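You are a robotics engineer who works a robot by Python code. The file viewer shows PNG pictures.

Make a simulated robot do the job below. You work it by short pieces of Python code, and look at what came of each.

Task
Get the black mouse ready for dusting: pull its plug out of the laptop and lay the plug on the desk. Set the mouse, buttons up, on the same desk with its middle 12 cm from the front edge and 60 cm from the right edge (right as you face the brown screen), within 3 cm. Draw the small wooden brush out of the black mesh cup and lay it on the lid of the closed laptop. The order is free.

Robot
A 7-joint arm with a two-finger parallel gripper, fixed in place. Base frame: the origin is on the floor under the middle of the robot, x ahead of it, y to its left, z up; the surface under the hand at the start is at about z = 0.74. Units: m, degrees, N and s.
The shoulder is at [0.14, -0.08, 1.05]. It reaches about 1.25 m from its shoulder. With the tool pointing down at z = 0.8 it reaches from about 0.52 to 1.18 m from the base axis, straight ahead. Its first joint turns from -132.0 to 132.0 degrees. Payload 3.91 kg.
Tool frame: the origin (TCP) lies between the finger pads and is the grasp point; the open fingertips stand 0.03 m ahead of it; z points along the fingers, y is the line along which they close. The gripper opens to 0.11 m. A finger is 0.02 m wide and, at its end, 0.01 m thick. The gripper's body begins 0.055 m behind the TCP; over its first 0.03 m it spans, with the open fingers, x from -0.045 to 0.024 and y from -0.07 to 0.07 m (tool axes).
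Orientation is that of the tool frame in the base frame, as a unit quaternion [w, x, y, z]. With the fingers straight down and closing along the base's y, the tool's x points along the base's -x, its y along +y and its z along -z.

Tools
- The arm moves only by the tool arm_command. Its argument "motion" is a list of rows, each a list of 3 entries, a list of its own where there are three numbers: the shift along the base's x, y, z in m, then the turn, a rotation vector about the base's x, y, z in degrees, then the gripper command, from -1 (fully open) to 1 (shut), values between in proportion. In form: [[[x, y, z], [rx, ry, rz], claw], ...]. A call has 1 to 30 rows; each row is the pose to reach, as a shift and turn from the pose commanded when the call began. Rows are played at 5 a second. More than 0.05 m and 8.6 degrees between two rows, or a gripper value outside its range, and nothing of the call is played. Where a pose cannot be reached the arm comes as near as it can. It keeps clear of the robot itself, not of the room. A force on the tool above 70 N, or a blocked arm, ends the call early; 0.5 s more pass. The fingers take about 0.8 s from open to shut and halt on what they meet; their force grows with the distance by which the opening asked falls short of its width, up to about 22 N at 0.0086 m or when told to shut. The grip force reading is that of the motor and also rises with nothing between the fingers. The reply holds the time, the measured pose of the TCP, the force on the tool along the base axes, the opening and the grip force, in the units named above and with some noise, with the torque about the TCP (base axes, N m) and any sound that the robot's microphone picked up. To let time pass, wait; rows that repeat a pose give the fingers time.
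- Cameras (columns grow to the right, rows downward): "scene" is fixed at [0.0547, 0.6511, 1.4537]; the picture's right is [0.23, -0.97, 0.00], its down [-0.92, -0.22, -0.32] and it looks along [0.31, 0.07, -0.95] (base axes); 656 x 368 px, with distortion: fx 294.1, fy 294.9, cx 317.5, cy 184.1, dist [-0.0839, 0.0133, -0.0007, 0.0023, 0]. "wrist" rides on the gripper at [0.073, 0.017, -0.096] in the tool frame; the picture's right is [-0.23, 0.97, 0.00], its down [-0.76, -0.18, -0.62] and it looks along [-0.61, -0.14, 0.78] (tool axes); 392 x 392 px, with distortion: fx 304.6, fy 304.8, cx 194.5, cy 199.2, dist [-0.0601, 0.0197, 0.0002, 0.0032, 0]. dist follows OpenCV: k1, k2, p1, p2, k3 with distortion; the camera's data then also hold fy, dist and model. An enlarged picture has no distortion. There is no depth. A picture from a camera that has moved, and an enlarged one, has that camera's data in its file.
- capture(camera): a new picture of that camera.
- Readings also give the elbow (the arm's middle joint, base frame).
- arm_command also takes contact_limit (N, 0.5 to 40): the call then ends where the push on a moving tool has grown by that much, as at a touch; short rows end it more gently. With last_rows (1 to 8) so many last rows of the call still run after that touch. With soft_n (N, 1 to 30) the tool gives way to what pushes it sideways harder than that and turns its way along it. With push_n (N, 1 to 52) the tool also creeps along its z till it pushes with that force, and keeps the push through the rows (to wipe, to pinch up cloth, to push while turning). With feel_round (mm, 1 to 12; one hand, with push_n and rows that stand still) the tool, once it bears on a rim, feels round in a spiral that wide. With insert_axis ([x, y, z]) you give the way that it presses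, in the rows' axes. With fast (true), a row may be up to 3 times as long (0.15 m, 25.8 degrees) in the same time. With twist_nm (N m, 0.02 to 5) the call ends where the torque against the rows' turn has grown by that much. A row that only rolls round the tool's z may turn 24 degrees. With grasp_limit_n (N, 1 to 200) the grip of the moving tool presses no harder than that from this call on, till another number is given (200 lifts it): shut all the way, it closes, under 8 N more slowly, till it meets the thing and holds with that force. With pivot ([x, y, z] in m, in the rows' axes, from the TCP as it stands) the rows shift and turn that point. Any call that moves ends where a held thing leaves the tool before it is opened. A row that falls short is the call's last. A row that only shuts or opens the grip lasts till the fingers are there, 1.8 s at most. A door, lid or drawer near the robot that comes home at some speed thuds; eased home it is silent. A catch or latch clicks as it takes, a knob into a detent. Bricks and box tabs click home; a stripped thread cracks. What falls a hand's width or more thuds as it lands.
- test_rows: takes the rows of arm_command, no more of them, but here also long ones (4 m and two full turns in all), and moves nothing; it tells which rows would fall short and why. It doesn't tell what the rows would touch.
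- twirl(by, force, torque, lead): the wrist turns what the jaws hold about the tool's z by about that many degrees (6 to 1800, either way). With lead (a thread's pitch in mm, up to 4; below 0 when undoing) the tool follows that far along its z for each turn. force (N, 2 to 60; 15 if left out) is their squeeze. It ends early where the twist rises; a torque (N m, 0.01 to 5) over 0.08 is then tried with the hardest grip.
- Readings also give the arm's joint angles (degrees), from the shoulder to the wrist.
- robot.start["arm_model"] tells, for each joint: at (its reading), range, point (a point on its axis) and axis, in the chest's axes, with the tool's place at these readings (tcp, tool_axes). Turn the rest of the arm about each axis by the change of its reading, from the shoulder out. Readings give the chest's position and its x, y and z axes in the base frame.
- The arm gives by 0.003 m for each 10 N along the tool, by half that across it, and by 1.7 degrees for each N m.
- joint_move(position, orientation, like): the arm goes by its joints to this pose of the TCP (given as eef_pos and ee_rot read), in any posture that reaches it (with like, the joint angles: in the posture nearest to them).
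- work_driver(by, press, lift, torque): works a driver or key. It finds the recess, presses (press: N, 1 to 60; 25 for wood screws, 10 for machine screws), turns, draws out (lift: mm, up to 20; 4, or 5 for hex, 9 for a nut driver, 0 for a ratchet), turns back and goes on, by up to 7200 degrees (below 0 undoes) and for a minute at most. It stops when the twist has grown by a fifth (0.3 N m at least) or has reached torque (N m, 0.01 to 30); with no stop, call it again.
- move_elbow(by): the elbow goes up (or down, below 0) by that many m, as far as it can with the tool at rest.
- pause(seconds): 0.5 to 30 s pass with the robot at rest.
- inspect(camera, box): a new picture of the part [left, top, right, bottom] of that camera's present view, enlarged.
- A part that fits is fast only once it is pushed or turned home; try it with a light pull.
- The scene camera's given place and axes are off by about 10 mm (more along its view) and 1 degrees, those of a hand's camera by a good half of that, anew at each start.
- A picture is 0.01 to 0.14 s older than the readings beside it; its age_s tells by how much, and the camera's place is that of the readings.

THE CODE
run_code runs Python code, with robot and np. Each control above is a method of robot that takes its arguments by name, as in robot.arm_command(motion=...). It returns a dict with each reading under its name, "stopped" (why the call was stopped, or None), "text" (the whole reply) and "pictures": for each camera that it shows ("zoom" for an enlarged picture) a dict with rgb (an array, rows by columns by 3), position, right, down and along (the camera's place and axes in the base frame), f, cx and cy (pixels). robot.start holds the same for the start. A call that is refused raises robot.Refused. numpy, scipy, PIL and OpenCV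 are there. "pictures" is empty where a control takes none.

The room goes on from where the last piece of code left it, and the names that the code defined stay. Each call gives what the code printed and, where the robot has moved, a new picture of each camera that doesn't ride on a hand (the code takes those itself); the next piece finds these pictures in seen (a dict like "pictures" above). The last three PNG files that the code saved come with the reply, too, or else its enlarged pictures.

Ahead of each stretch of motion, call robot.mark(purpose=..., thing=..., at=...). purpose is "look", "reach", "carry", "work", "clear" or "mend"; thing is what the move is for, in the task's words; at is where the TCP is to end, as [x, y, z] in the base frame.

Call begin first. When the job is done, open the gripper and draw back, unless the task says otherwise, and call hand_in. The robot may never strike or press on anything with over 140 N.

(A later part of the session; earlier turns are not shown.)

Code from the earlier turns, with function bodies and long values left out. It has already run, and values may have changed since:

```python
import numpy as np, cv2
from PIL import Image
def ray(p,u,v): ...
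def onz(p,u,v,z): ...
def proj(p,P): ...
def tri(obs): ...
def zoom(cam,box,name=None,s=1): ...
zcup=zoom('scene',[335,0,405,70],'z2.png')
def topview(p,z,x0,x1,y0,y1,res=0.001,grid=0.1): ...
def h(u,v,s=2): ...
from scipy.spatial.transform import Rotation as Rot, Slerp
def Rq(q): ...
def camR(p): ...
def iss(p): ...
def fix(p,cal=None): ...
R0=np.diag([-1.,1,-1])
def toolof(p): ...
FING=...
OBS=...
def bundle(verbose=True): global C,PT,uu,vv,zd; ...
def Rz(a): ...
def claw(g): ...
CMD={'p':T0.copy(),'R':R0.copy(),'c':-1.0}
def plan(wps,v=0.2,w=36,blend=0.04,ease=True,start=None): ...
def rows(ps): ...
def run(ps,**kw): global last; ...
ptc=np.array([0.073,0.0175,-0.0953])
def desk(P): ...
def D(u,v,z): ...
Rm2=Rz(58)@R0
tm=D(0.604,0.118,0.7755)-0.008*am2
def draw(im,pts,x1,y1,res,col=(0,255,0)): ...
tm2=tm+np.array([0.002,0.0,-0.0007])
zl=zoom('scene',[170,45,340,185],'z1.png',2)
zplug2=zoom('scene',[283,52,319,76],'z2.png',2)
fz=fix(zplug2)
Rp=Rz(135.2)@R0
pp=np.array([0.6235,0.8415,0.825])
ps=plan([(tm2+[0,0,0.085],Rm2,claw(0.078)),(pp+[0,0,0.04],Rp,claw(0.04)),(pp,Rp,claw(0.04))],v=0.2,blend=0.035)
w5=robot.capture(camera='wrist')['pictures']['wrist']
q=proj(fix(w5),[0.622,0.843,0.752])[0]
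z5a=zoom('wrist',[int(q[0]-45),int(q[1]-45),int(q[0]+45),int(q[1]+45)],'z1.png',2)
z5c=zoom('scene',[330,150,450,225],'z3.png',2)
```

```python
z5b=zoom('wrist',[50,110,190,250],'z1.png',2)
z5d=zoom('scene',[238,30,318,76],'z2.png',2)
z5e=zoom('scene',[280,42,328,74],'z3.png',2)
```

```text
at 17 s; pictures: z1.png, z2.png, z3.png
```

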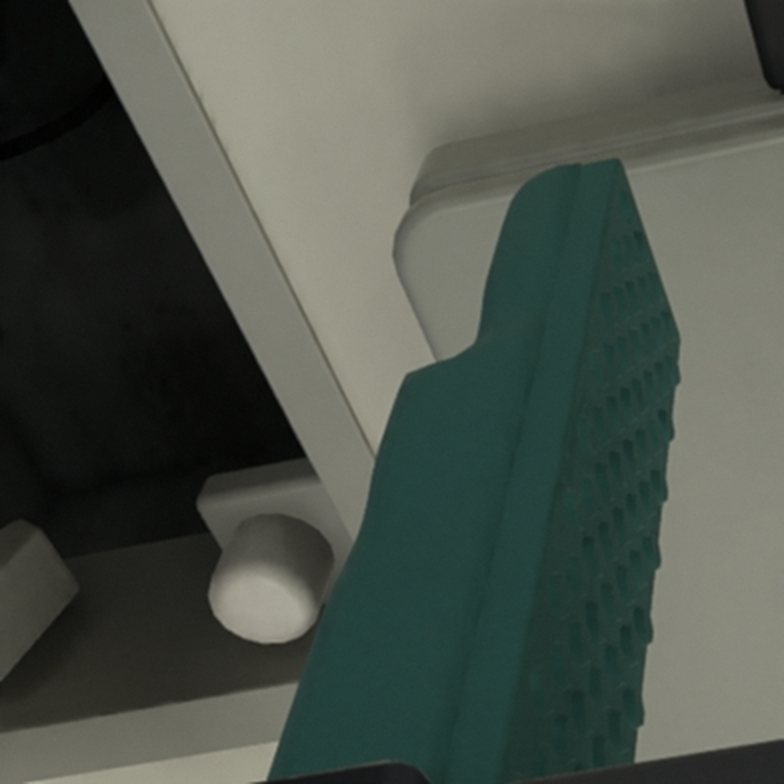

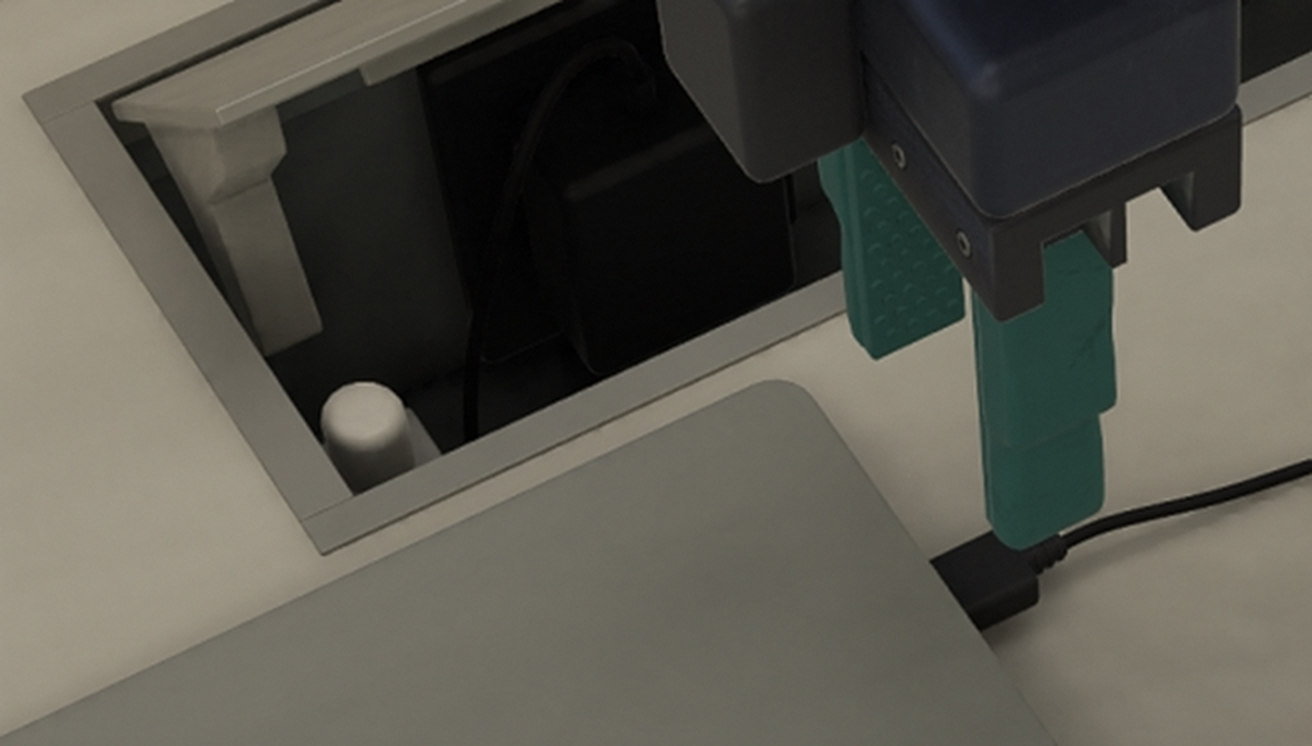

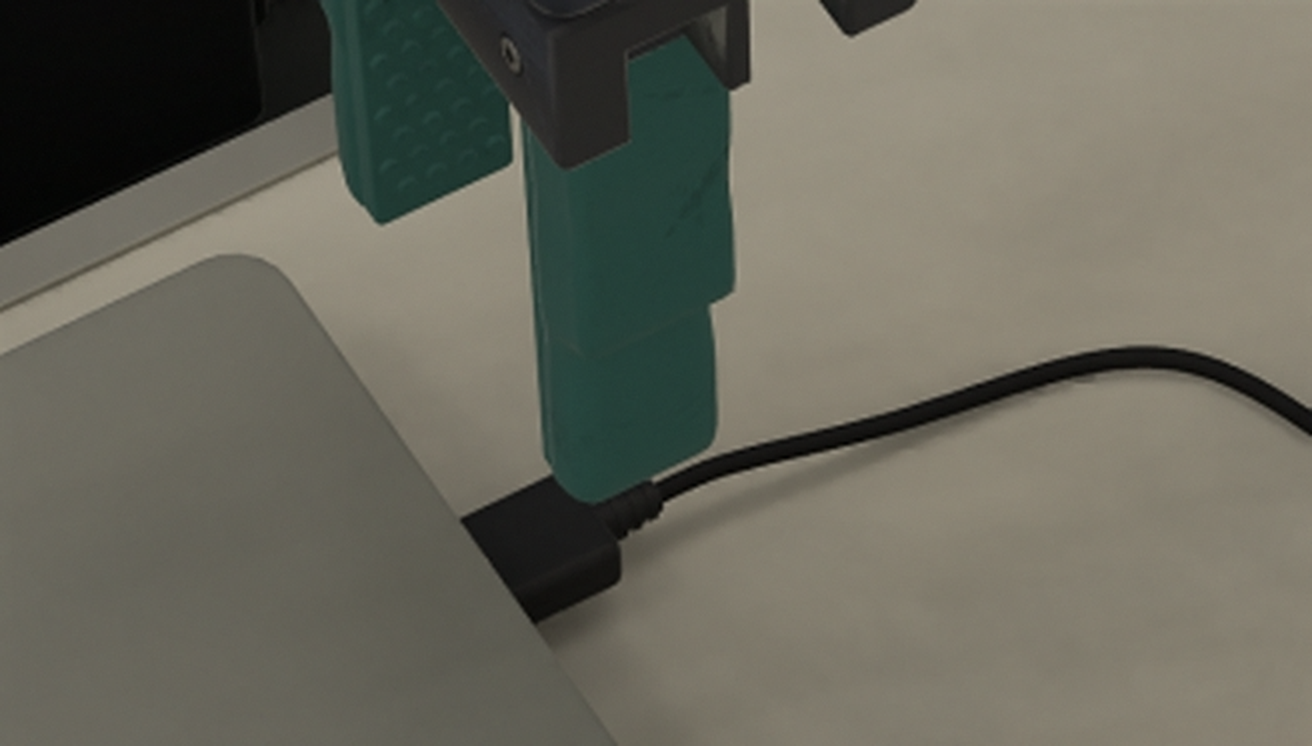

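```python
TR5=toolof(w5)
FING+=[(z5e,*h(383,226),-1,-1,.0397,TR5),(z5e,*h(513,163),1,-1,.0397,TR5),(z5b,*h(621,158),1,-1,.0397,None),(z5b,*h(680,338),-1,-1,.0397,None)]
OBS['knob']=[(z5b,*h(265,608)),(z5d,*h(362,409))]
OBS['pc1']=[(zplug2,*h(626,319)),(z5a,*h(205,290))]
OBS['pc2']=[(zplug2,*h(694,411)),(z5a,*h(432,240))]
OBS['exit']=[(zplug2,*h(742,350)),(z5a,*h(281,118))]
bundle()
def plane(p,a,b):
    o,r1=ray(fix(p),*h(*a));_,r2=ray(fix(p),*h(*b));n=np.cross(r1,r2);return o,n/np.linalg.norm(n)
def hit(p,a,pl):
    o,r=ray(fix(p),*h(*a));return o+r*((pl[0]-o)@pl[1])/(r@pl[1])
pl=plane(z5d,(323,555),(845,313))
print('hatch edge',[hit(z5b,a,pl) for a in [(150,0),(375,455)]])
pl=plane(zplug2,(300,108),(750,745))
print('lid edge',[hit(z5a,a,pl) for a in [(50,650),(765,492)]])
print('TCP',TR5[0],desk(TR5[0]))
for n in ('pc1','pc2','exit'): print(n,desk(PT[n]))
zt=(PT['pc1'][2]+PT['pc2'][2])/2
print('port',[desk(onz(fix(z5a),*h(*a),zt-0.0015)) for a in [(287,528),(456,492),(690,441),(783,421)]])
print('lid',[desk(hit(z5a,a,pl)) for a in [(50,650),(765,492)]])
print('mouse',desk(onz(fix(z5c),*h(463,353),zd+0.015)))
```

```text
cost 19.973670906336285 
scene [ 0.0035  0.0002 -0.0015] [-0.3644  0.0052 -1.0261] 
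wrist [-0.0062  0.0072 -0.0017] [0.2399 0.1329 0.0378] 
zd,fw,fl,C [0.7397 0.0096 0.0301 0.654  0.0592] 45.13018457010756 sd [0.002  0.0001 0.001  0.0018 0.0018 0.0026]
penend [0.6906 0.4831 0.7447] [0.0014 0.0006 0.0019]
ring [0.7337 0.44   0.7447] [0.0018 0.0008 0.0021]
dpi [0.5733 0.4615 0.7713] [0.0009 0.0005 0.0019]
spot [0.5364 0.4266 0.7666] [0.0008 0.0005 0.0019]
dc1 [0.5708 0.4524 0.7717] [0.0009 0.0005 0.0019]
dc2 [0.5636 0.4583 0.7734] [0.0009 0.0005 0.0018]
knob [0.643  0.9782 0.7357] [0.0007 0.0008 0.0015]
pc1 [0.6366 0.8442 0.7489] [0.0006 0.0005 0.0014]
pc2 [0.6256 0.8334 0.7504] [0.0006 0.0005 0.0014]
exit [0.6378 0.8318 0.7464] [0.0006 0.0005 0.0015]
[('front', np.float64(3.1))]
hatch edge [array([0.6888, 0.8898, 0.7386]), array([0.6405, 0.9362, 0.7404])]
lid edge [array([0.6342, 0.8697, 0.7581]), array([0.5982, 0.8331, 0.7578])]
TCP [0.6213 0.8423 0.8262] [0.5757 0.5319 0.0865]
pc1 [0.5661 0.5441 0.0092]
pc2 [0.5664 0.5286 0.0107]
exit [0.5565 0.5362 0.0067]
port [array([0.585 , 0.543 , 0.0084]), array([0.5851, 0.5303, 0.0084]), array([0.585 , 0.5132, 0.0084]), array([0.585 , 0.5065, 0.0084])]
lid [array([0.5859, 0.5605, 0.0184]), array([0.5855, 0.5091, 0.0181])]
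mouse [0.6043 0.1164 0.015 ]
at 17 s; pictures: none, as the robot has not moved
```

```python
gp=D(0.5730,0.5364,zd+0.0315)
off=TR5[0]-CMD['p']
print(gp,off)
robot.mark(purpose='reach',thing='plug of the black mouse',at=gp.tolist())
r=run(plan([(gp-off*0.7+[0,0,0.021],Rp,claw(0.034))],v=0.08))
w6=robot.capture(camera='wrist')['pictures']['wrist']
TR6=toolof(w6);print(TR6[0],desk(TR6[0]))
z6a=zoom('wrist',[130,70,280,220],'z1.png',2)
z6e=zoom('scene',[280,46,328,78],'z3.png',2)
```

```text
[0.6263 0.8436 0.7712] [-0.0022  0.0008  0.0012]
5 rows | time_s: 18.8 | eef_pos: [0.628, 0.8408, 0.7925] | ee_rot: [-0.001, 0.924, -0.382, 0.0] | ft_force: [0.1, 1.1, -0.2] | torque: [-0.03, -0.02, 0.0] | finger_gap: 0.0345 | grip_force: 0.0 | joint angles: [-59.4, 87.9, 28.4, 11.6, -28.6, 81.7, -70.2]  | stopped None | err [ 0.0001 -0.0022  0.0012] [ 0.106  -0.0437 -0.1224]
{"joints allow a turn about the tool's z of": [0.0, 0.0]}
[0.6273 0.8427 0.7931] [0.5717 0.5365 0.0534]
at 19 s; pictures: scene, z1.png, z3.png
```

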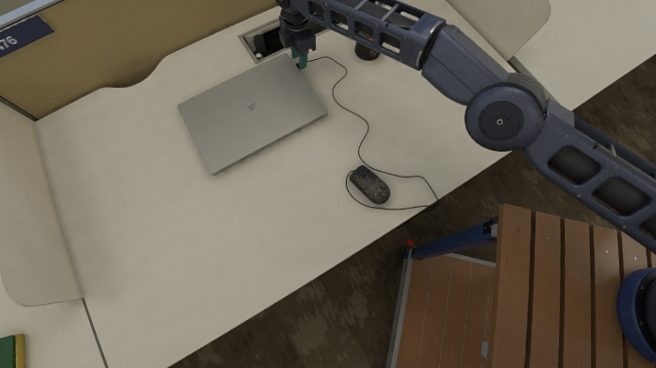

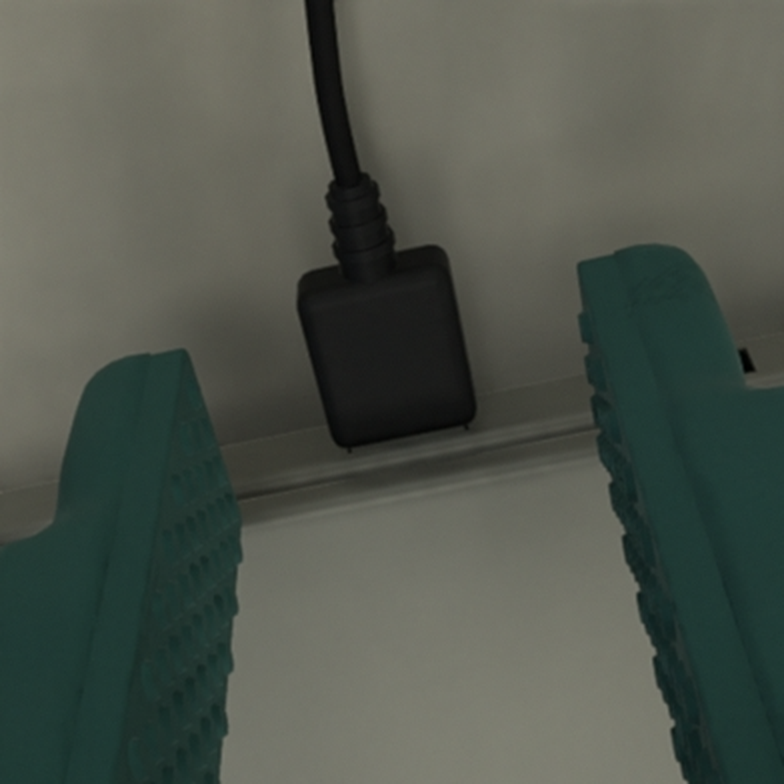

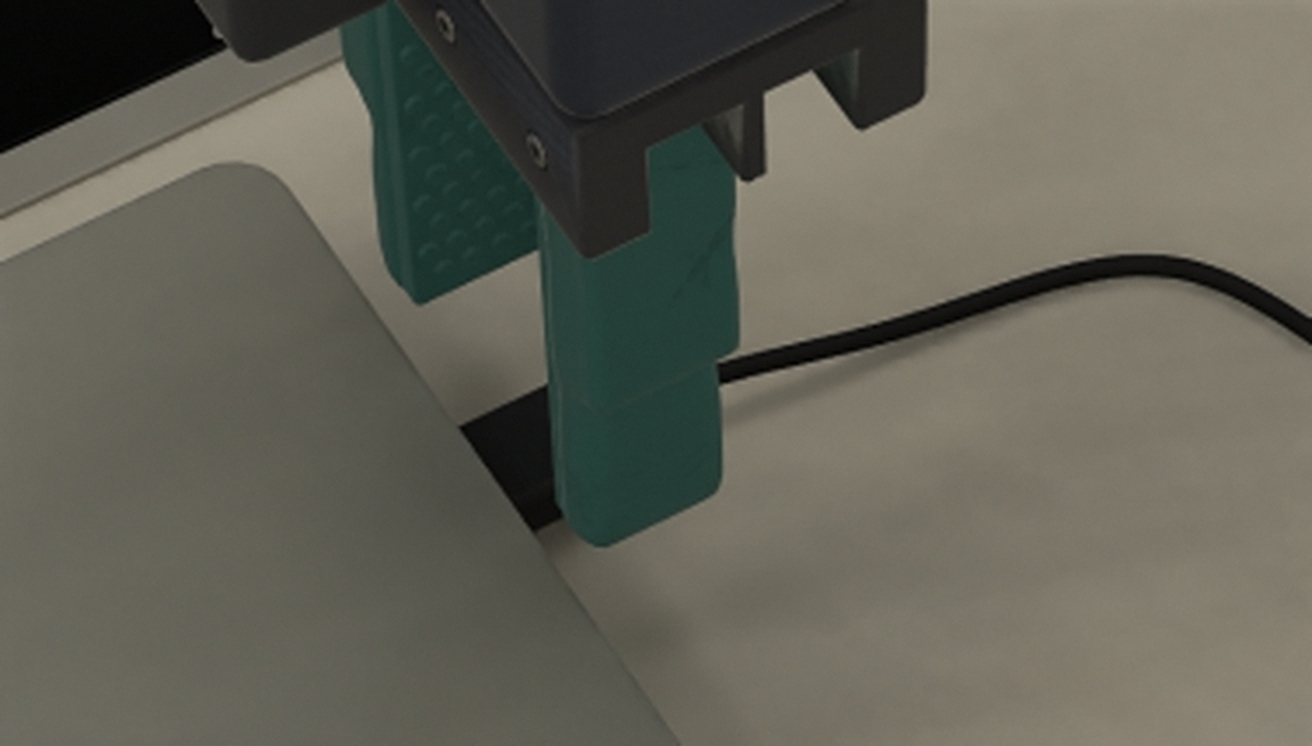

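```python
am_=robot.start['arm_model'];CH=np.array([0.1397,0.0002,1.0507])
def fk(q):
    R=np.eye(3);t=np.zeros(3);pts=[]
    for i in range(7):
        a=np.array(am_['axis'][i]);a=a/np.linalg.norm(a);p=np.array(am_['point'][i]);pts.append(R@p+t+CH)
        Ri=Rot.from_rotvec(a*np.radians(q[i]-am_['at'][i])).as_matrix()
        t=R@(p-Ri@p)+t;R=R@Ri
    return R@np.array(am_['tcp'])+t+CH,R@np.array(am_['tool_axes']).T,np.array(pts)
q=list(last['joint angles']);print(fk(q))
for e in (2,5,8,11.6,15,20,25,30):
    q[3]=e;P=fk(q)[2];print(e,np.linalg.norm(P[5]-P[1]))
FING+=[(z6e,*h(420,305),-1,-1,.0345,TR6),(z6a,*h(186,348),1,-1,.0345,None),(z6a,*h(577,263),1,1,.0345,None)]
OBS['exit'].append((z6a,*h(349,182)))
OBS['pc1'].append((z6a,*h(296,300)));OBS['pc2'].append((z6a,*h(452,266)))
OBS['po1']=[(z5a,*h(287,528)),(z6a,*h(350,452))];OBS['po2']=[(z5a,*h(456,492)),(z6a,*h(467,428))]
bundle()
for n in ('pc1','pc2','exit','po1','po2'): print(n,desk(PT[n]))
print('TCP',desk(TR6[0]))
for lean in (0,4,6,8):
    Rl=Rot.from_rotvec(vv*np.radians(lean)).as_matrix()@Rp
    print(lean,Rl[:,2]@uu,robot.test_rows(motion=rows([(CMD['p']+[0,0,-0.022],Rl,claw(0.034))]))['text'])
```

```text
(array([0.6282, 0.8417, 0.7949]), array([[ 0.7087, -0.7055,  0.0002],
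       [-0.7055, -0.7087,  0.0037],
       [-0.0025, -0.0028, -1.    ]]), array([[ 0.1397, -0.0798,  0.8809],
       [ 0.1397, -0.0798,  1.0509],
       [ 0.2222,  0.0597,  1.0569],
       [ 0.3973,  0.3974,  1.0316],
       [ 0.4859,  0.5365,  1.0477],
       [ 0.6282,  0.8409,  0.9999],
       [ 0.6282,  0.8412,  0.9299]]))
2 1.0412735896890184
5 1.0427738623698377
8 1.0435606030738172
11.6 1.043562101533728
15 1.042619362327532
20 1.039568786644224
25 1.0345425101948824
30 1.0275501473812476
cost 28.57614587871258 
scene [ 0.0031  0.0003 -0.0019] [-0.3545  0.0137 -0.9994] 
wrist [-0.0062  0.0071 -0.0015] [0.2161 0.1147 0.0224] 
zd,fw,fl,C [0.7395 0.0096 0.0301 0.6541 0.0588] 45.10453965547407 sd [0.0019 0.0001 0.001  0.0017 0.0018 0.0025]
penend [0.6909 0.4831 0.7445] [0.0014 0.0006 0.0019]
ring [0.7341 0.4399 0.7445] [0.0018 0.0008 0.002 ]
dpi [0.5735 0.4615 0.7711] [0.0009 0.0005 0.0019]
spot [0.5365 0.4266 0.7664] [0.0008 0.0005 0.0019]
dc1 [0.571  0.4523 0.7715] [0.0009 0.0005 0.0019]
dc2 [0.5638 0.4583 0.7732] [0.0009 0.0005 0.0018]
knob [0.6431 0.9784 0.7359] [0.0007 0.0008 0.0015]
pc1 [0.6369 0.8445 0.7489] [0.0004 0.0004 0.0013]
pc2 [0.6261 0.8337 0.7501] [0.0004 0.0004 0.0013]
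exit [0.6383 0.8322 0.7463] [0.0004 0.0004 0.0013]
po1 [0.6221 0.8582 0.7455] [0.0025 0.004  0.009 ]
po2 [0.6126 0.8496 0.7441] [0.003  0.0035 0.009 ]
[('f', array([-2.2,  0.6])), ('front', np.float64(3.1))]
pc1 [0.5667 0.5444 0.0094]
pc2 [0.5668 0.5291 0.0106]
exit [0.5571 0.5367 0.0068]
po1 [0.5869 0.5437 0.006 ]
po2 [0.5876 0.5309 0.0046]
TCP [0.5724 0.5364 0.0536]
0 0.0 would fall short: row 1 (row 1: the arm is stretched; short by 0.022 m and 0.0 degrees; no clear posture reaches the last pose from here; it does with the tool turned by [21.0, -21.0, 0.0] degrees about the base axes)
4 0.0697564737441253 every row is in reach
6 0.10452846326765347 every row is in reach
8 0.1391731009600654 every row is in reach
at 19 s; pictures: scene
```

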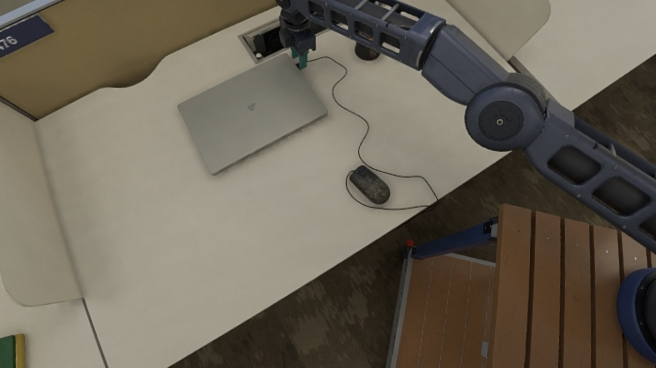

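```python
Rl=Rot.from_rotvec(vv*np.radians(7)).as_matrix()@Rp
tipT=D(0.5742,0.5367,zd+0.0026)
gp=tipT-0.03*Rl[:,2]
off=np.array([-0.0012,0.0003,0.0012])
g_cmd=gp-off
print(gp,CMD['p'],g_cmd)
mid=g_cmd+[0,0,0.010]-0.0008*uu
ps=plan([(mid,Rl,claw(0.034)),(g_cmd,Rl,claw(0.034))],v=0.022,w=15,blend=0.003)
print(robot.test_rows(motion=rows(ps))['text'])
robot.mark(purpose='reach',thing='plug of the black mouse',at=gp.tolist())
r=run(ps,contact_limit=4)
w7=robot.capture(camera='wrist')['pictures']['wrist']
TR7=toolof(w7);print(TR7[0],'tip',desk(TR7[0]+0.03*TR7[1][:,2]))
z7a=zoom('wrist',[130,80,280,230],'z1.png',2)
z7e=zoom('scene',[280,48,328,80],'z3.png',2)
```

```text
[0.6288 0.8417 0.7718] [0.6279 0.843  0.7913] [0.63   0.8414 0.7706]
every row is in reach
8 rows | time_s: 20.9 | eef_pos: [0.6317, 0.8418, 0.7709] | ee_rot: [-0.021, 0.923, -0.379, -0.056] | ft_force: [-1.1, 0.6, -0.4] | torque: [-0.05, 0.01, 0.02] | finger_gap: 0.0345 | grip_force: 0.0 | joint angles: [-55.9, 86.3, 31.4, 19.2, -25.5, 75.1, -70.8]  | stopped None | err [0.0017 0.0004 0.0003] [-0.2587  0.0553  0.1658]
{"joints allow a turn about the tool's z of": [250.0, -100.0]}
[0.6296 0.8422 0.7714] tip [0.5739 0.5375 0.0022]
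at 21 s; pictures: scene, z1.png, z3.png
```

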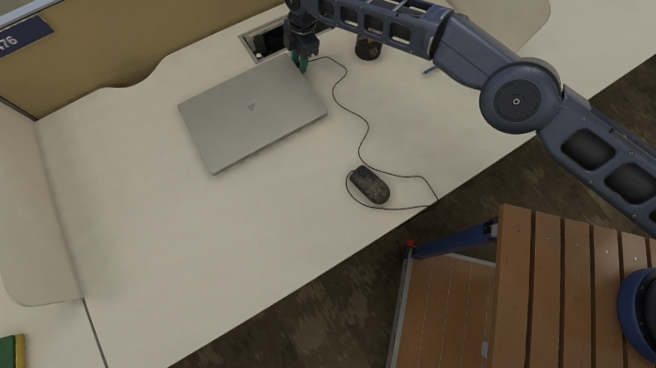

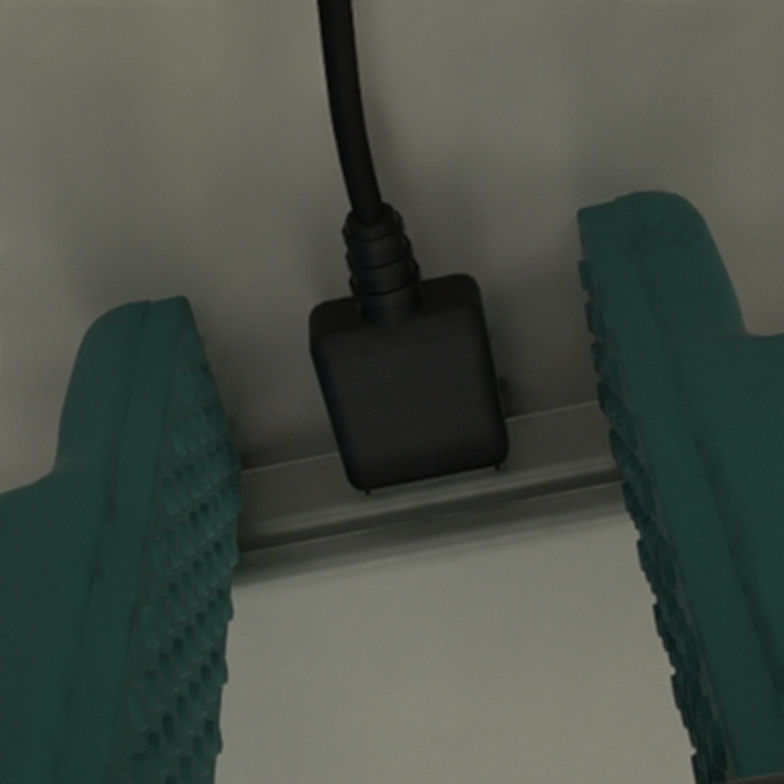

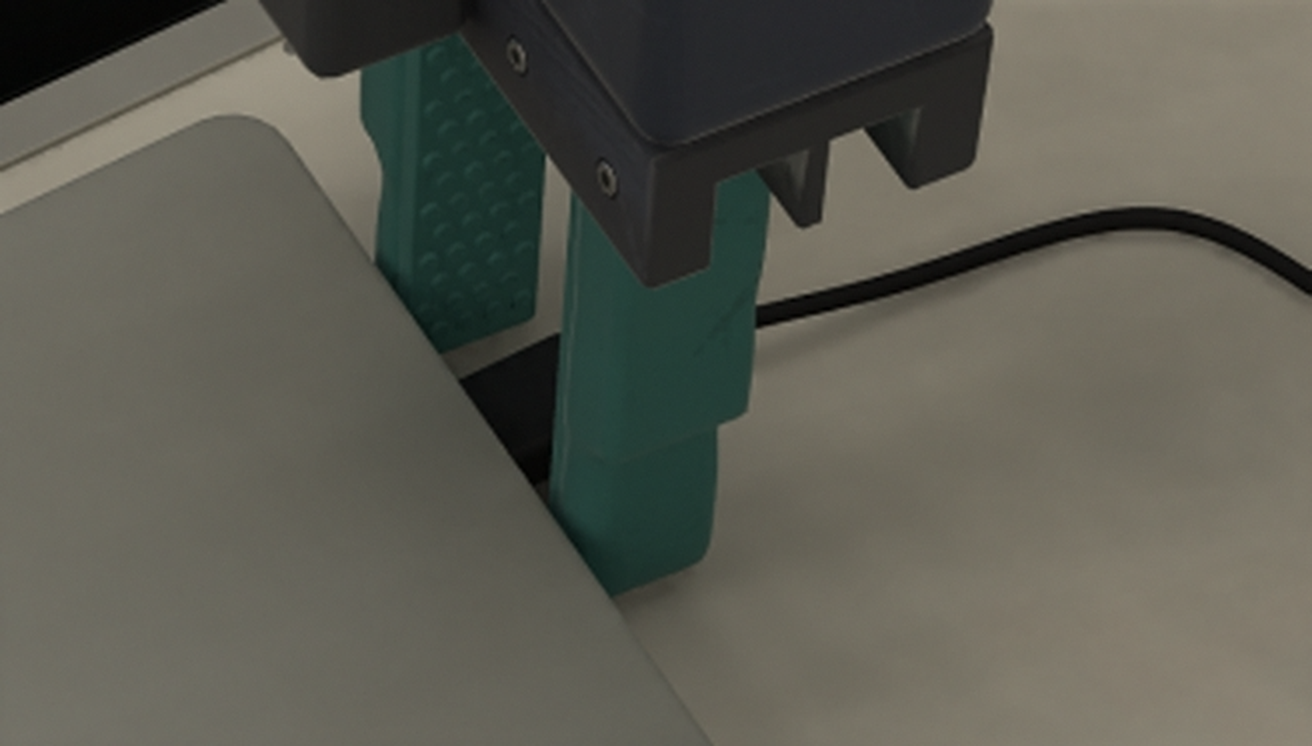

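```python
g2=g_cmd-0.0007*vv
r=run([(g2,Rl,claw(0.026)),(g2,Rl,1.0)])
z8a=zoom('wrist',[130,80,280,230],'z1.png',2)
```

```text
2 rows | time_s: 22.3 | eef_pos: [0.63, 0.8413, 0.7727] | ee_rot: [-0.022, 0.923, -0.379, -0.055] | ft_force: [2.0, 0.1, 0.1] | torque: [0.04, -0.04, -0.03] | finger_gap: 0.015 | grip_force: 21.5 | joint angles: [-55.5, 85.6, 31.3, 20.7, -25.5, 74.4, -70.4]  | stopped None | err [0.0005 0.0004 0.0021] [-0.1965 -0.0941  0.1566]
{"joints allow a turn about the tool's z of": [250.0, -100.0]}
at 22 s; pictures: scene, z1.png
```

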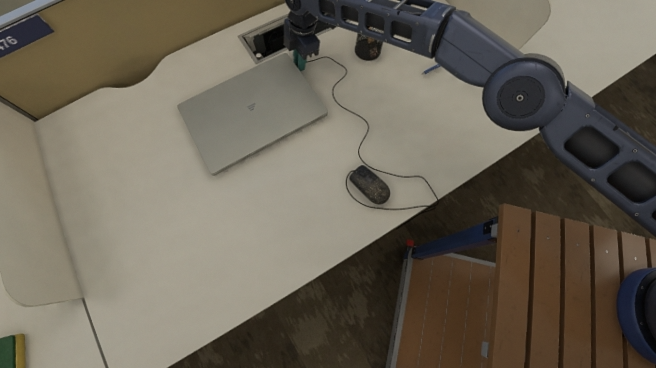

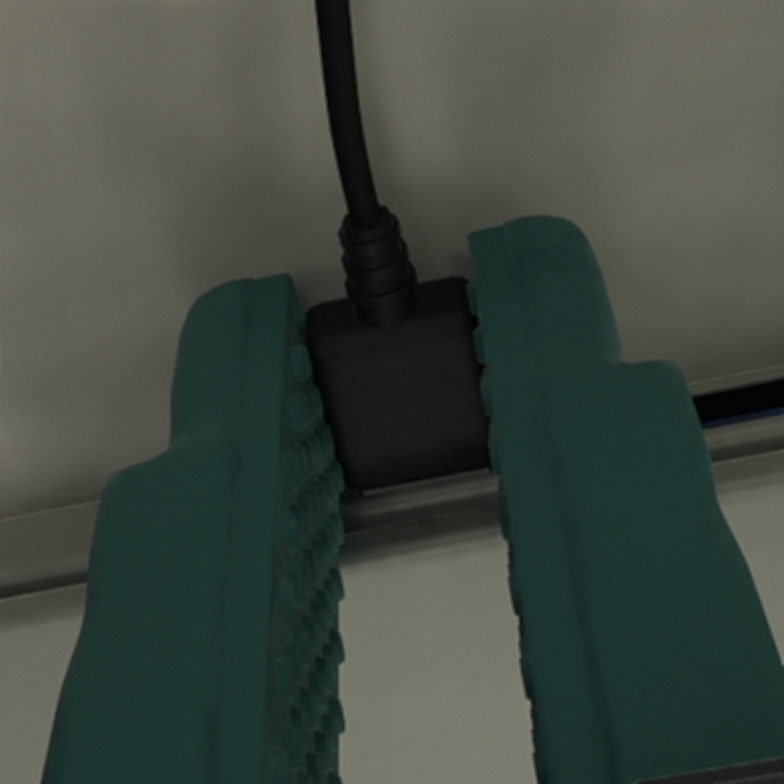

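```python
g3=g2-0.042*uu
ps=[(g2-d*uu,Rl,1.0) for d in (0.002,0.005,0.008,0.012,0.016,0.020,0.025,0.030,0.035,0.039,0.042)]
print(robot.test_rows(motion=rows(ps))['text'])
robot.mark(purpose='work',thing='plug of the black mouse',at=g3.tolist())
r=run(ps,contact_limit=25)
w9=robot.capture(camera='wrist')['pictures']['wrist']
TR9=toolof(w9);print(TR9[0],'tip',desk(TR9[0]+0.03*TR9[1][:,2]))
z9a=zoom('wrist',[110,70,300,260],'z1.png',2)
z9e=zoom('scene',[280,42,350,88],'z3.png',2)
```

```text
every row is in reach
11 rows | time_s: 25.0 | eef_pos: [0.6586, 0.812, 0.772] | ee_rot: [-0.021, 0.923, -0.379, -0.056] | ft_force: [0.1, -0.6, -0.1] | torque: [0.0, 0.0, 0.0] | finger_gap: 0.0149 | grip_force: 21.8 | joint angles: [-51.3, 82.1, 31.0, 29.1, -25.4, 70.7, -70.9]  | stopped None | err [-0.0006  0.0007  0.0014] [-0.2587  0.0553  0.1658]
{"joints allow a turn about the tool's z of": [250.0, -100.0], 'heard': 'pop'}
[0.6586 0.8131 0.7726] tip [0.5329 0.5373 0.0034]
at 25 s; pictures: scene, z1.png, z3.png
```

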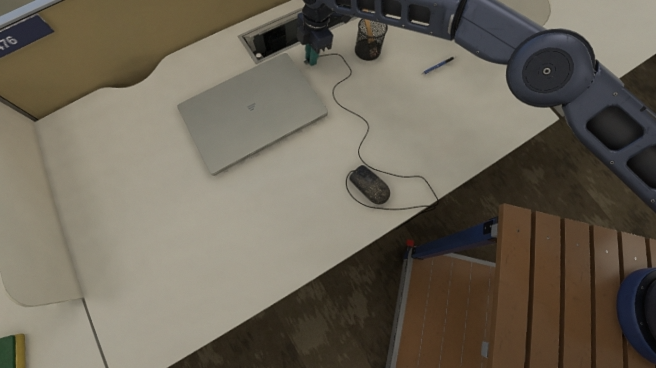

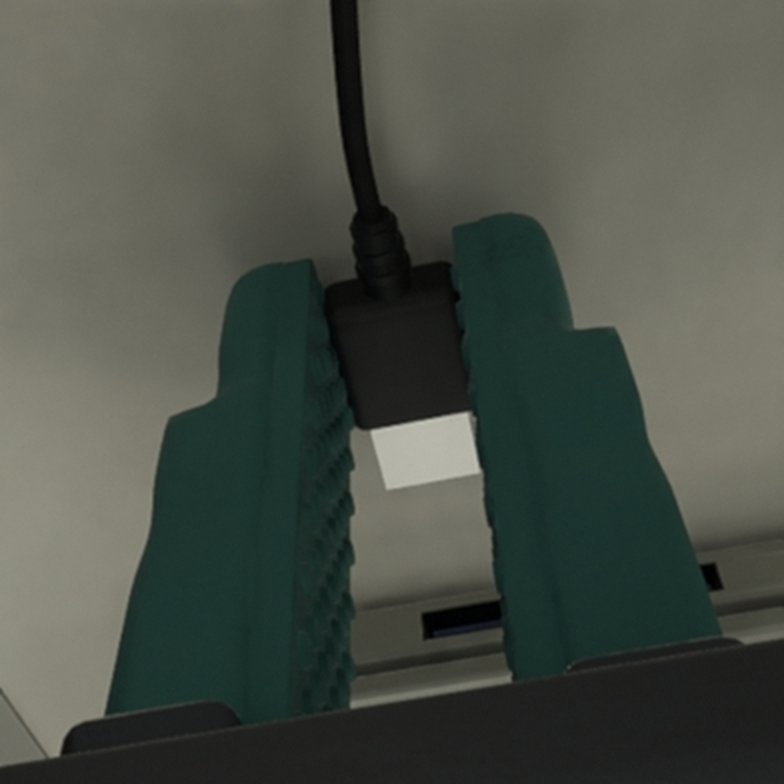

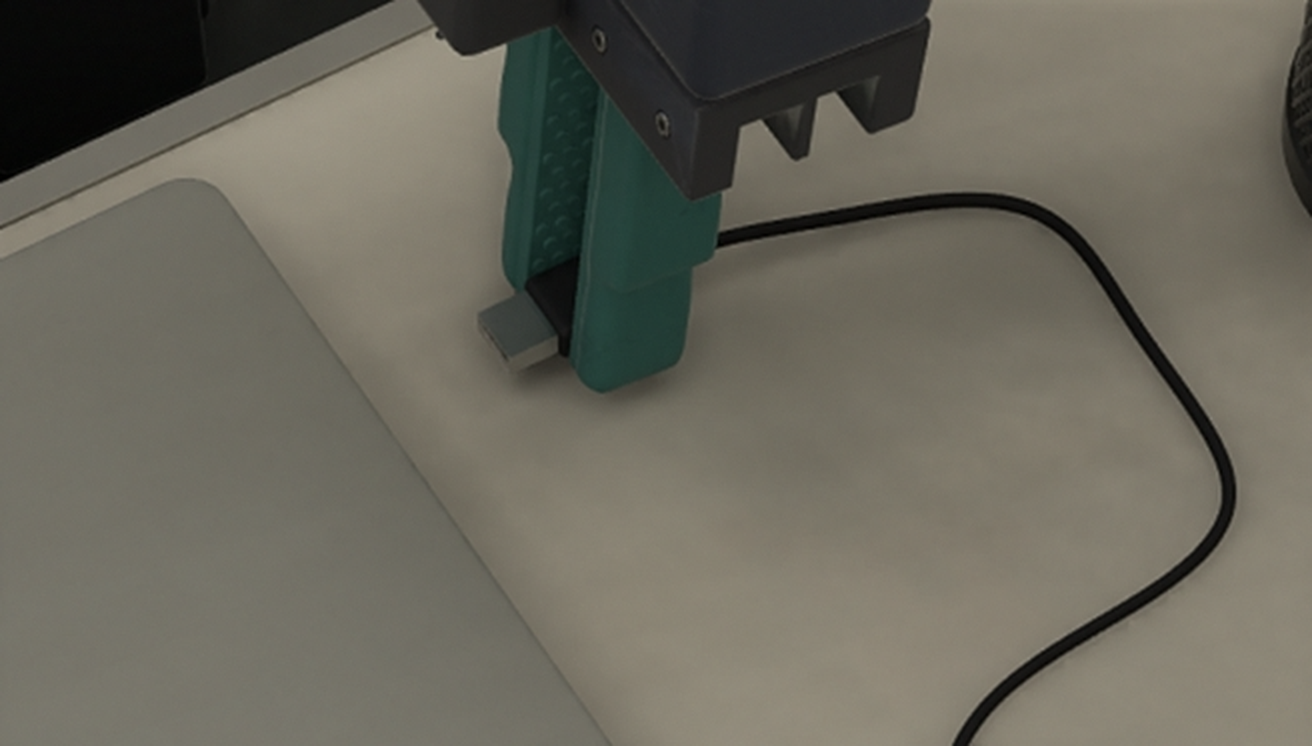

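```python
g4=g3-0.004*uu+np.array([0,0,-0.0022])
robot.mark(purpose='carry',thing='plug of the black mouse',at=g4.tolist())
r=run([(g3-0.003*uu+[0,0,-0.0008],Rl,1.0),(g4+[0,0,0.0006],Rl,1.0),(g4,Rl,1.0)],contact_limit=3)
im=Image.fromarray(zcup['rgb']).crop((220,0,450,345)).resize((920,1380),Image.LANCZOS)
im=Image.fromarray((255*(np.array(im)/255.)**0.65).astype('u1'));im.save('z1.png')
zc2=zoom('scene',[345,30,393,62])
Image.fromarray((255*(zc2['rgb']/255.)**0.6).astype('u1')).resize((1312,746),Image.LANCZOS).save('z2.png')
```

```text
3 rows | time_s: 26.4 | eef_pos: [0.6609, 0.8092, 0.7705] | ee_rot: [-0.021, 0.923, -0.379, -0.056] | ft_force: [-0.3, -0.1, 0.5] | torque: [0.01, -0.03, -0.03] | finger_gap: 0.0149 | grip_force: 22.0 | joint angles: [-51.0, 81.9, 31.0, 29.8, -25.4, 70.3, -70.9]  | stopped stopped in row 3: the force on the tool changed by as much as was asked; the commanded pose now lies on the row's line, as far along as the tool got | err [0. 0. 0.] [-0.2587  0.0553  0.1658]
{"joints allow a turn about the tool's z of": [250.0, -100.0], 'stopped in row 3': "the force on the tool changed by as much as was asked; the commanded pose now lies on the row's line, as far along as the tool got"}
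at 26 s; pictures: scene, z1.png, z2.png
```

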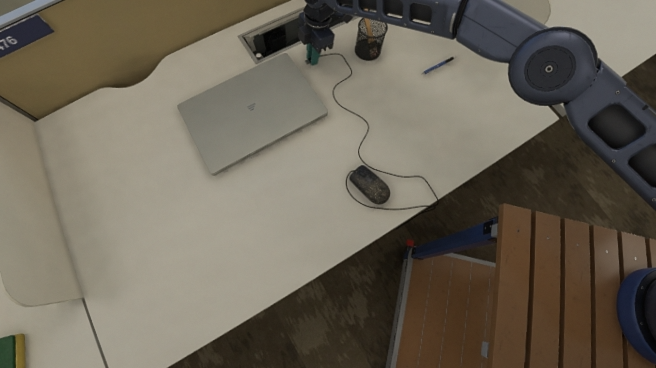

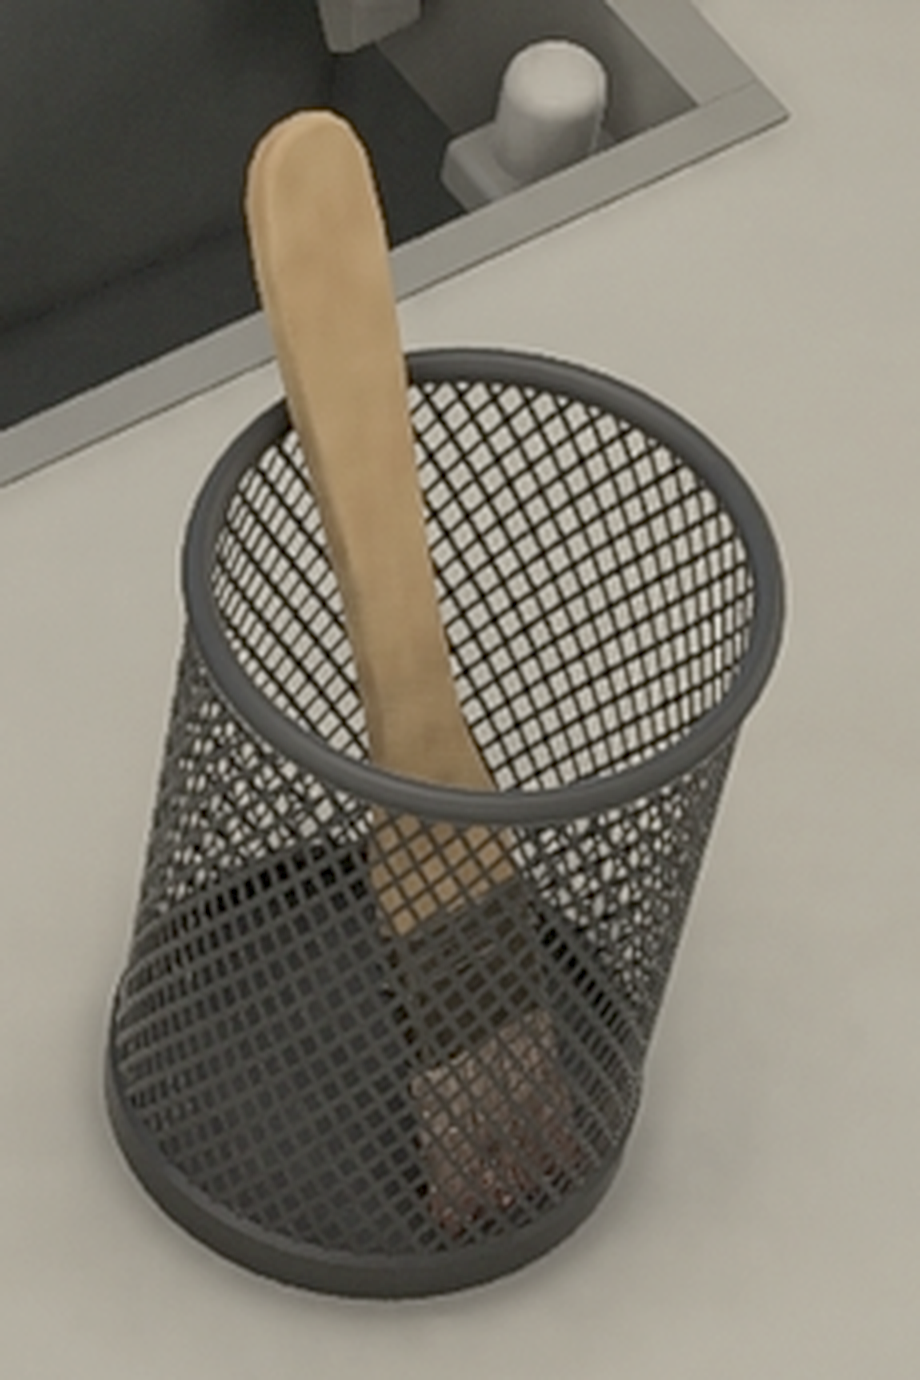

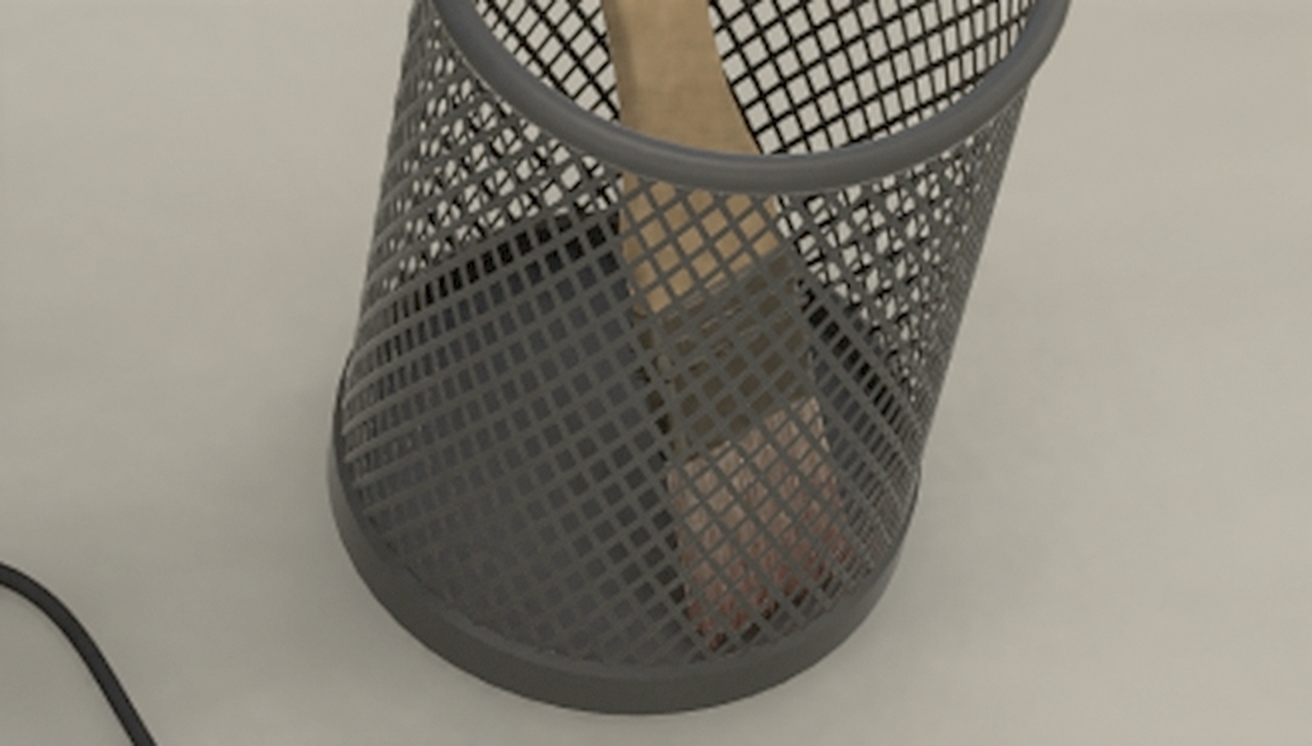

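```python
CMD['p']=g4+np.array([0,0,0.0003])
def hc(u,v): return ((u+.5)/4-.5+220,(v+.5)/4-.5)
fc=fix(zcup)
def circ(P):
    P=np.array(P)[:,:2];A=np.c_[2*P,np.ones(len(P))];s=np.linalg.lstsq(A,(P**2).sum(1),rcond=None)[0];return s[:2],np.sqrt(s[2]+s[0]**2+s[1]**2)
base=[(108,1095),(140,1185),(230,1262),(330,1294),(400,1297),(500,1272),(590,1205),(632,1135)]
print('base',circ([onz(fc,*hc(*q),zd) for q in base]))
rim=[(195,570),(230,465),(283,412),(420,366),(520,368),(620,398),(710,463),(768,590),(735,705),(650,775),(530,805),(420,797),(310,755),(225,675)]
for z in (0.825,0.83,0.835,0.84,0.845): print(z,circ([onz(fc,*hc(*q),z) for q in rim]))
for z in (0.835,):
    c=onz(fc,*hc(352,385),z+0.003);b=onz(fc,*hc(520,1205),zd+0.006)
    a=(c-b)/np.linalg.norm(c-b);print(b,c,a,np.degrees(np.arccos(a[2])),np.degrees(np.arctan2(a[1],a[0])))
e1,e2=onz(fc,*hc(400,938),0.79),onz(fc,*hc(522,878),0.79);print(e1,e2,np.linalg.norm(e2-e1),np.degrees(np.arctan2(*(e2-e1)[[1,0]])))
```

```text
base (array([0.7407, 0.6576]), np.float64(0.04036860939800171))
0.825 (array([0.7476, 0.6576]), np.float64(0.03983910522454438))
0.83 (array([0.7421, 0.6575]), np.float64(0.03952310890042305))
0.835 (array([0.7366, 0.6575]), np.float64(0.0392071125763257))
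0.84 (array([0.7311, 0.6574]), np.float64(0.0388911162522051))
0.845 (array([0.7256, 0.6573]), np.float64(0.03857511992811033))
[0.718  0.6309 0.7455] [0.7632 0.6812 0.838 ] [0.3943 0.4388 0.8074] 36.15545708503073 48.05742049465542
[0.7185 0.6573 0.79  ] [0.7336 0.6423 0.79  ] 0.021225864671077795 -44.942924320118806
at 26 s; pictures: none, as the robot has not moved
```

```python
c=onz(fc,*hc(352,385),0.835);b=onz(fc,*hc(520,1205),zd+0.006);ab=(c-b)/np.linalg.norm(c-b)
o,rr=ray(fc,*hc(308,112));s_=np.linalg.lstsq(np.stack([ab,-rr],1),o-b,rcond=None)[0];print('len',s_[0],'rim at',np.linalg.norm(c-b),'top',b+ab*s_[0])
def Rtool(yaw,pitch): return Rz(yaw)@Rot.from_euler('y',-pitch,degrees=True).as_matrix()@R0
Rb=Rtool(46,33);print(Rb[:,2])
gpt=c+0.026*ab
gb=gpt+0.004*Rb[:,2]-0.03*Rb[:,2]
pre=gb-0.055*Rb[:,2]
up=CMD['p']+[0,0,0.125]-0.015*vv
ps=plan([(up,Rl,claw(0.032)),(pre,Rb,claw(0.045))],v=0.18,blend=0.045,start=dict(CMD,c=claw(0.032)))
print(gb,pre,len(ps),robot.test_rows(motion=rows(ps+[(gb,Rb,claw(.045))]))['text'])
for p,R,_ in ps: print(desk(p+0.03*R[:,2]),desk(p+R@ptc))
print(desk(b+ab*s_[0]),desk(np.array([0.7407,0.6576,0.833])))
```

```text
len 0.14728687140607236 rim at 0.11368926896147609 top [0.781  0.6962 0.8615]
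[ 0.3783  0.3918 -0.8387]
[0.7679 0.6827 0.8773] [0.7471 0.6611 0.9234] 19 every row is in reach
[0.5271 0.5358 0.0066] [0.4394 0.5184 0.122 ]
[0.5271 0.5332 0.0277] [0.4394 0.5159 0.1432]
[0.5271 0.5292 0.0613] [0.4394 0.5118 0.1767]
[0.5266 0.5251 0.0951] [0.4388 0.5072 0.2104]
[0.522  0.5221 0.1177] [0.4339 0.499  0.2319]
[0.5127 0.5205 0.1274] [0.4248 0.4868 0.2391]
[0.5006 0.5196 0.1299] [0.4144 0.4726 0.2381]
[0.4883 0.5187 0.1324] [0.4054 0.4589 0.2368]
[0.4758 0.5179 0.135 ] [0.3979 0.4459 0.2354]
[0.4632 0.5171 0.1377] [0.3917 0.4336 0.2338]
[0.4504 0.5163 0.1403] [0.3868 0.4222 0.2322]
[0.4373 0.5154 0.143 ] [0.383  0.4119 0.2306]
[0.4242 0.5145 0.1457] [0.3801 0.4029 0.229 ]
[0.4108 0.5135 0.1485] [0.3781 0.3951 0.2276]
[0.3973 0.5123 0.1512] [0.3767 0.3888 0.2263]
[0.3837 0.5111 0.154 ] [0.3759 0.3839 0.2252]
[0.3706 0.5098 0.1566] [0.3753 0.3806 0.2245]
[0.3623 0.5089 0.1582] [0.3751 0.3792 0.2242]
[0.3595 0.5086 0.1588] [0.375  0.3789 0.2241]
[0.36   0.5411 0.122 ] [0.3613 0.4853 0.0935]
at 26 s; pictures: scene
```

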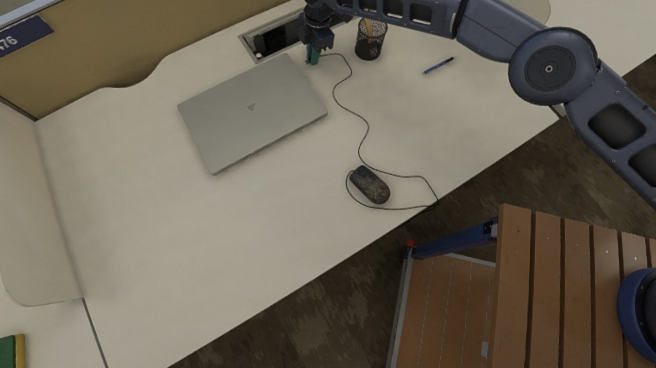

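```python
gpt=c+0.018*ab
gb=gpt+0.004*Rb[:,2]-0.03*Rb[:,2]
pre=gb-0.05*Rb[:,2]
robot.mark(purpose='clear',thing='plug of the black mouse',at=up.tolist())
r=run([(CMD['p']+[0,0,0.0004],Rl,claw(0.032))])
ps=plan([(up,Rl,claw(0.032)),(pre,Rb,claw(0.045))],v=0.18,blend=0.045)
robot.mark(purpose='reach',thing='small wooden brush',at=gb.tolist())
r=run(ps)
w10=robot.capture(camera='wrist')['pictures']['wrist']
TR10=toolof(w10);print(TR10[0])
Image.fromarray(w10['rgb']).resize((784,784),Image.LANCZOS).save('w.png')
z10a=zoom('wrist',[110,0,280,170],'z1.png',2)
z10e=zoom('scene',[285,0,415,80],'z3.png',2)
```

```text
1 rows | time_s: 27.2 | eef_pos: [0.6626, 0.8095, 0.7709] | ee_rot: [-0.021, 0.923, -0.379, -0.056] | ft_force: [0.5, -0.3, -0.4] | torque: [0.01, 0.03, 0.03] | finger_gap: 0.0317 | grip_force: 0.1 | joint angles: [-51.0, 82.1, 31.0, 29.3, -25.4, 70.6, -71.1]  | stopped None | err [0.0005 0.0011 0.0018] [-0.2587  0.0553  0.1658]
{"joints allow a turn about the tool's z of": [250.0, -100.0]}
19 rows | time_s: 31.6 | eef_pos: [0.7458, 0.6595, 0.914] | ee_rot: [0.26, -0.376, 0.883, 0.11] | ft_force: [0.1, -0.6, 0.1] | torque: [-0.02, -0.01, 0.02] | finger_gap: 0.0459 | grip_force: 0.1 | joint angles: [-51.5, 48.5, -0.3, 81.6, -9.2, 17.4, 13.2]  | stopped None | err [ 0.0002 -0.      0.0011] [-0.2059  0.0983  0.1093]
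{"joints allow a turn about the tool's z of": [210.0, -230.0]}
[0.7466 0.6596 0.9158]
at 32 s; pictures: scene, w.png, z1.png, z3.png
```

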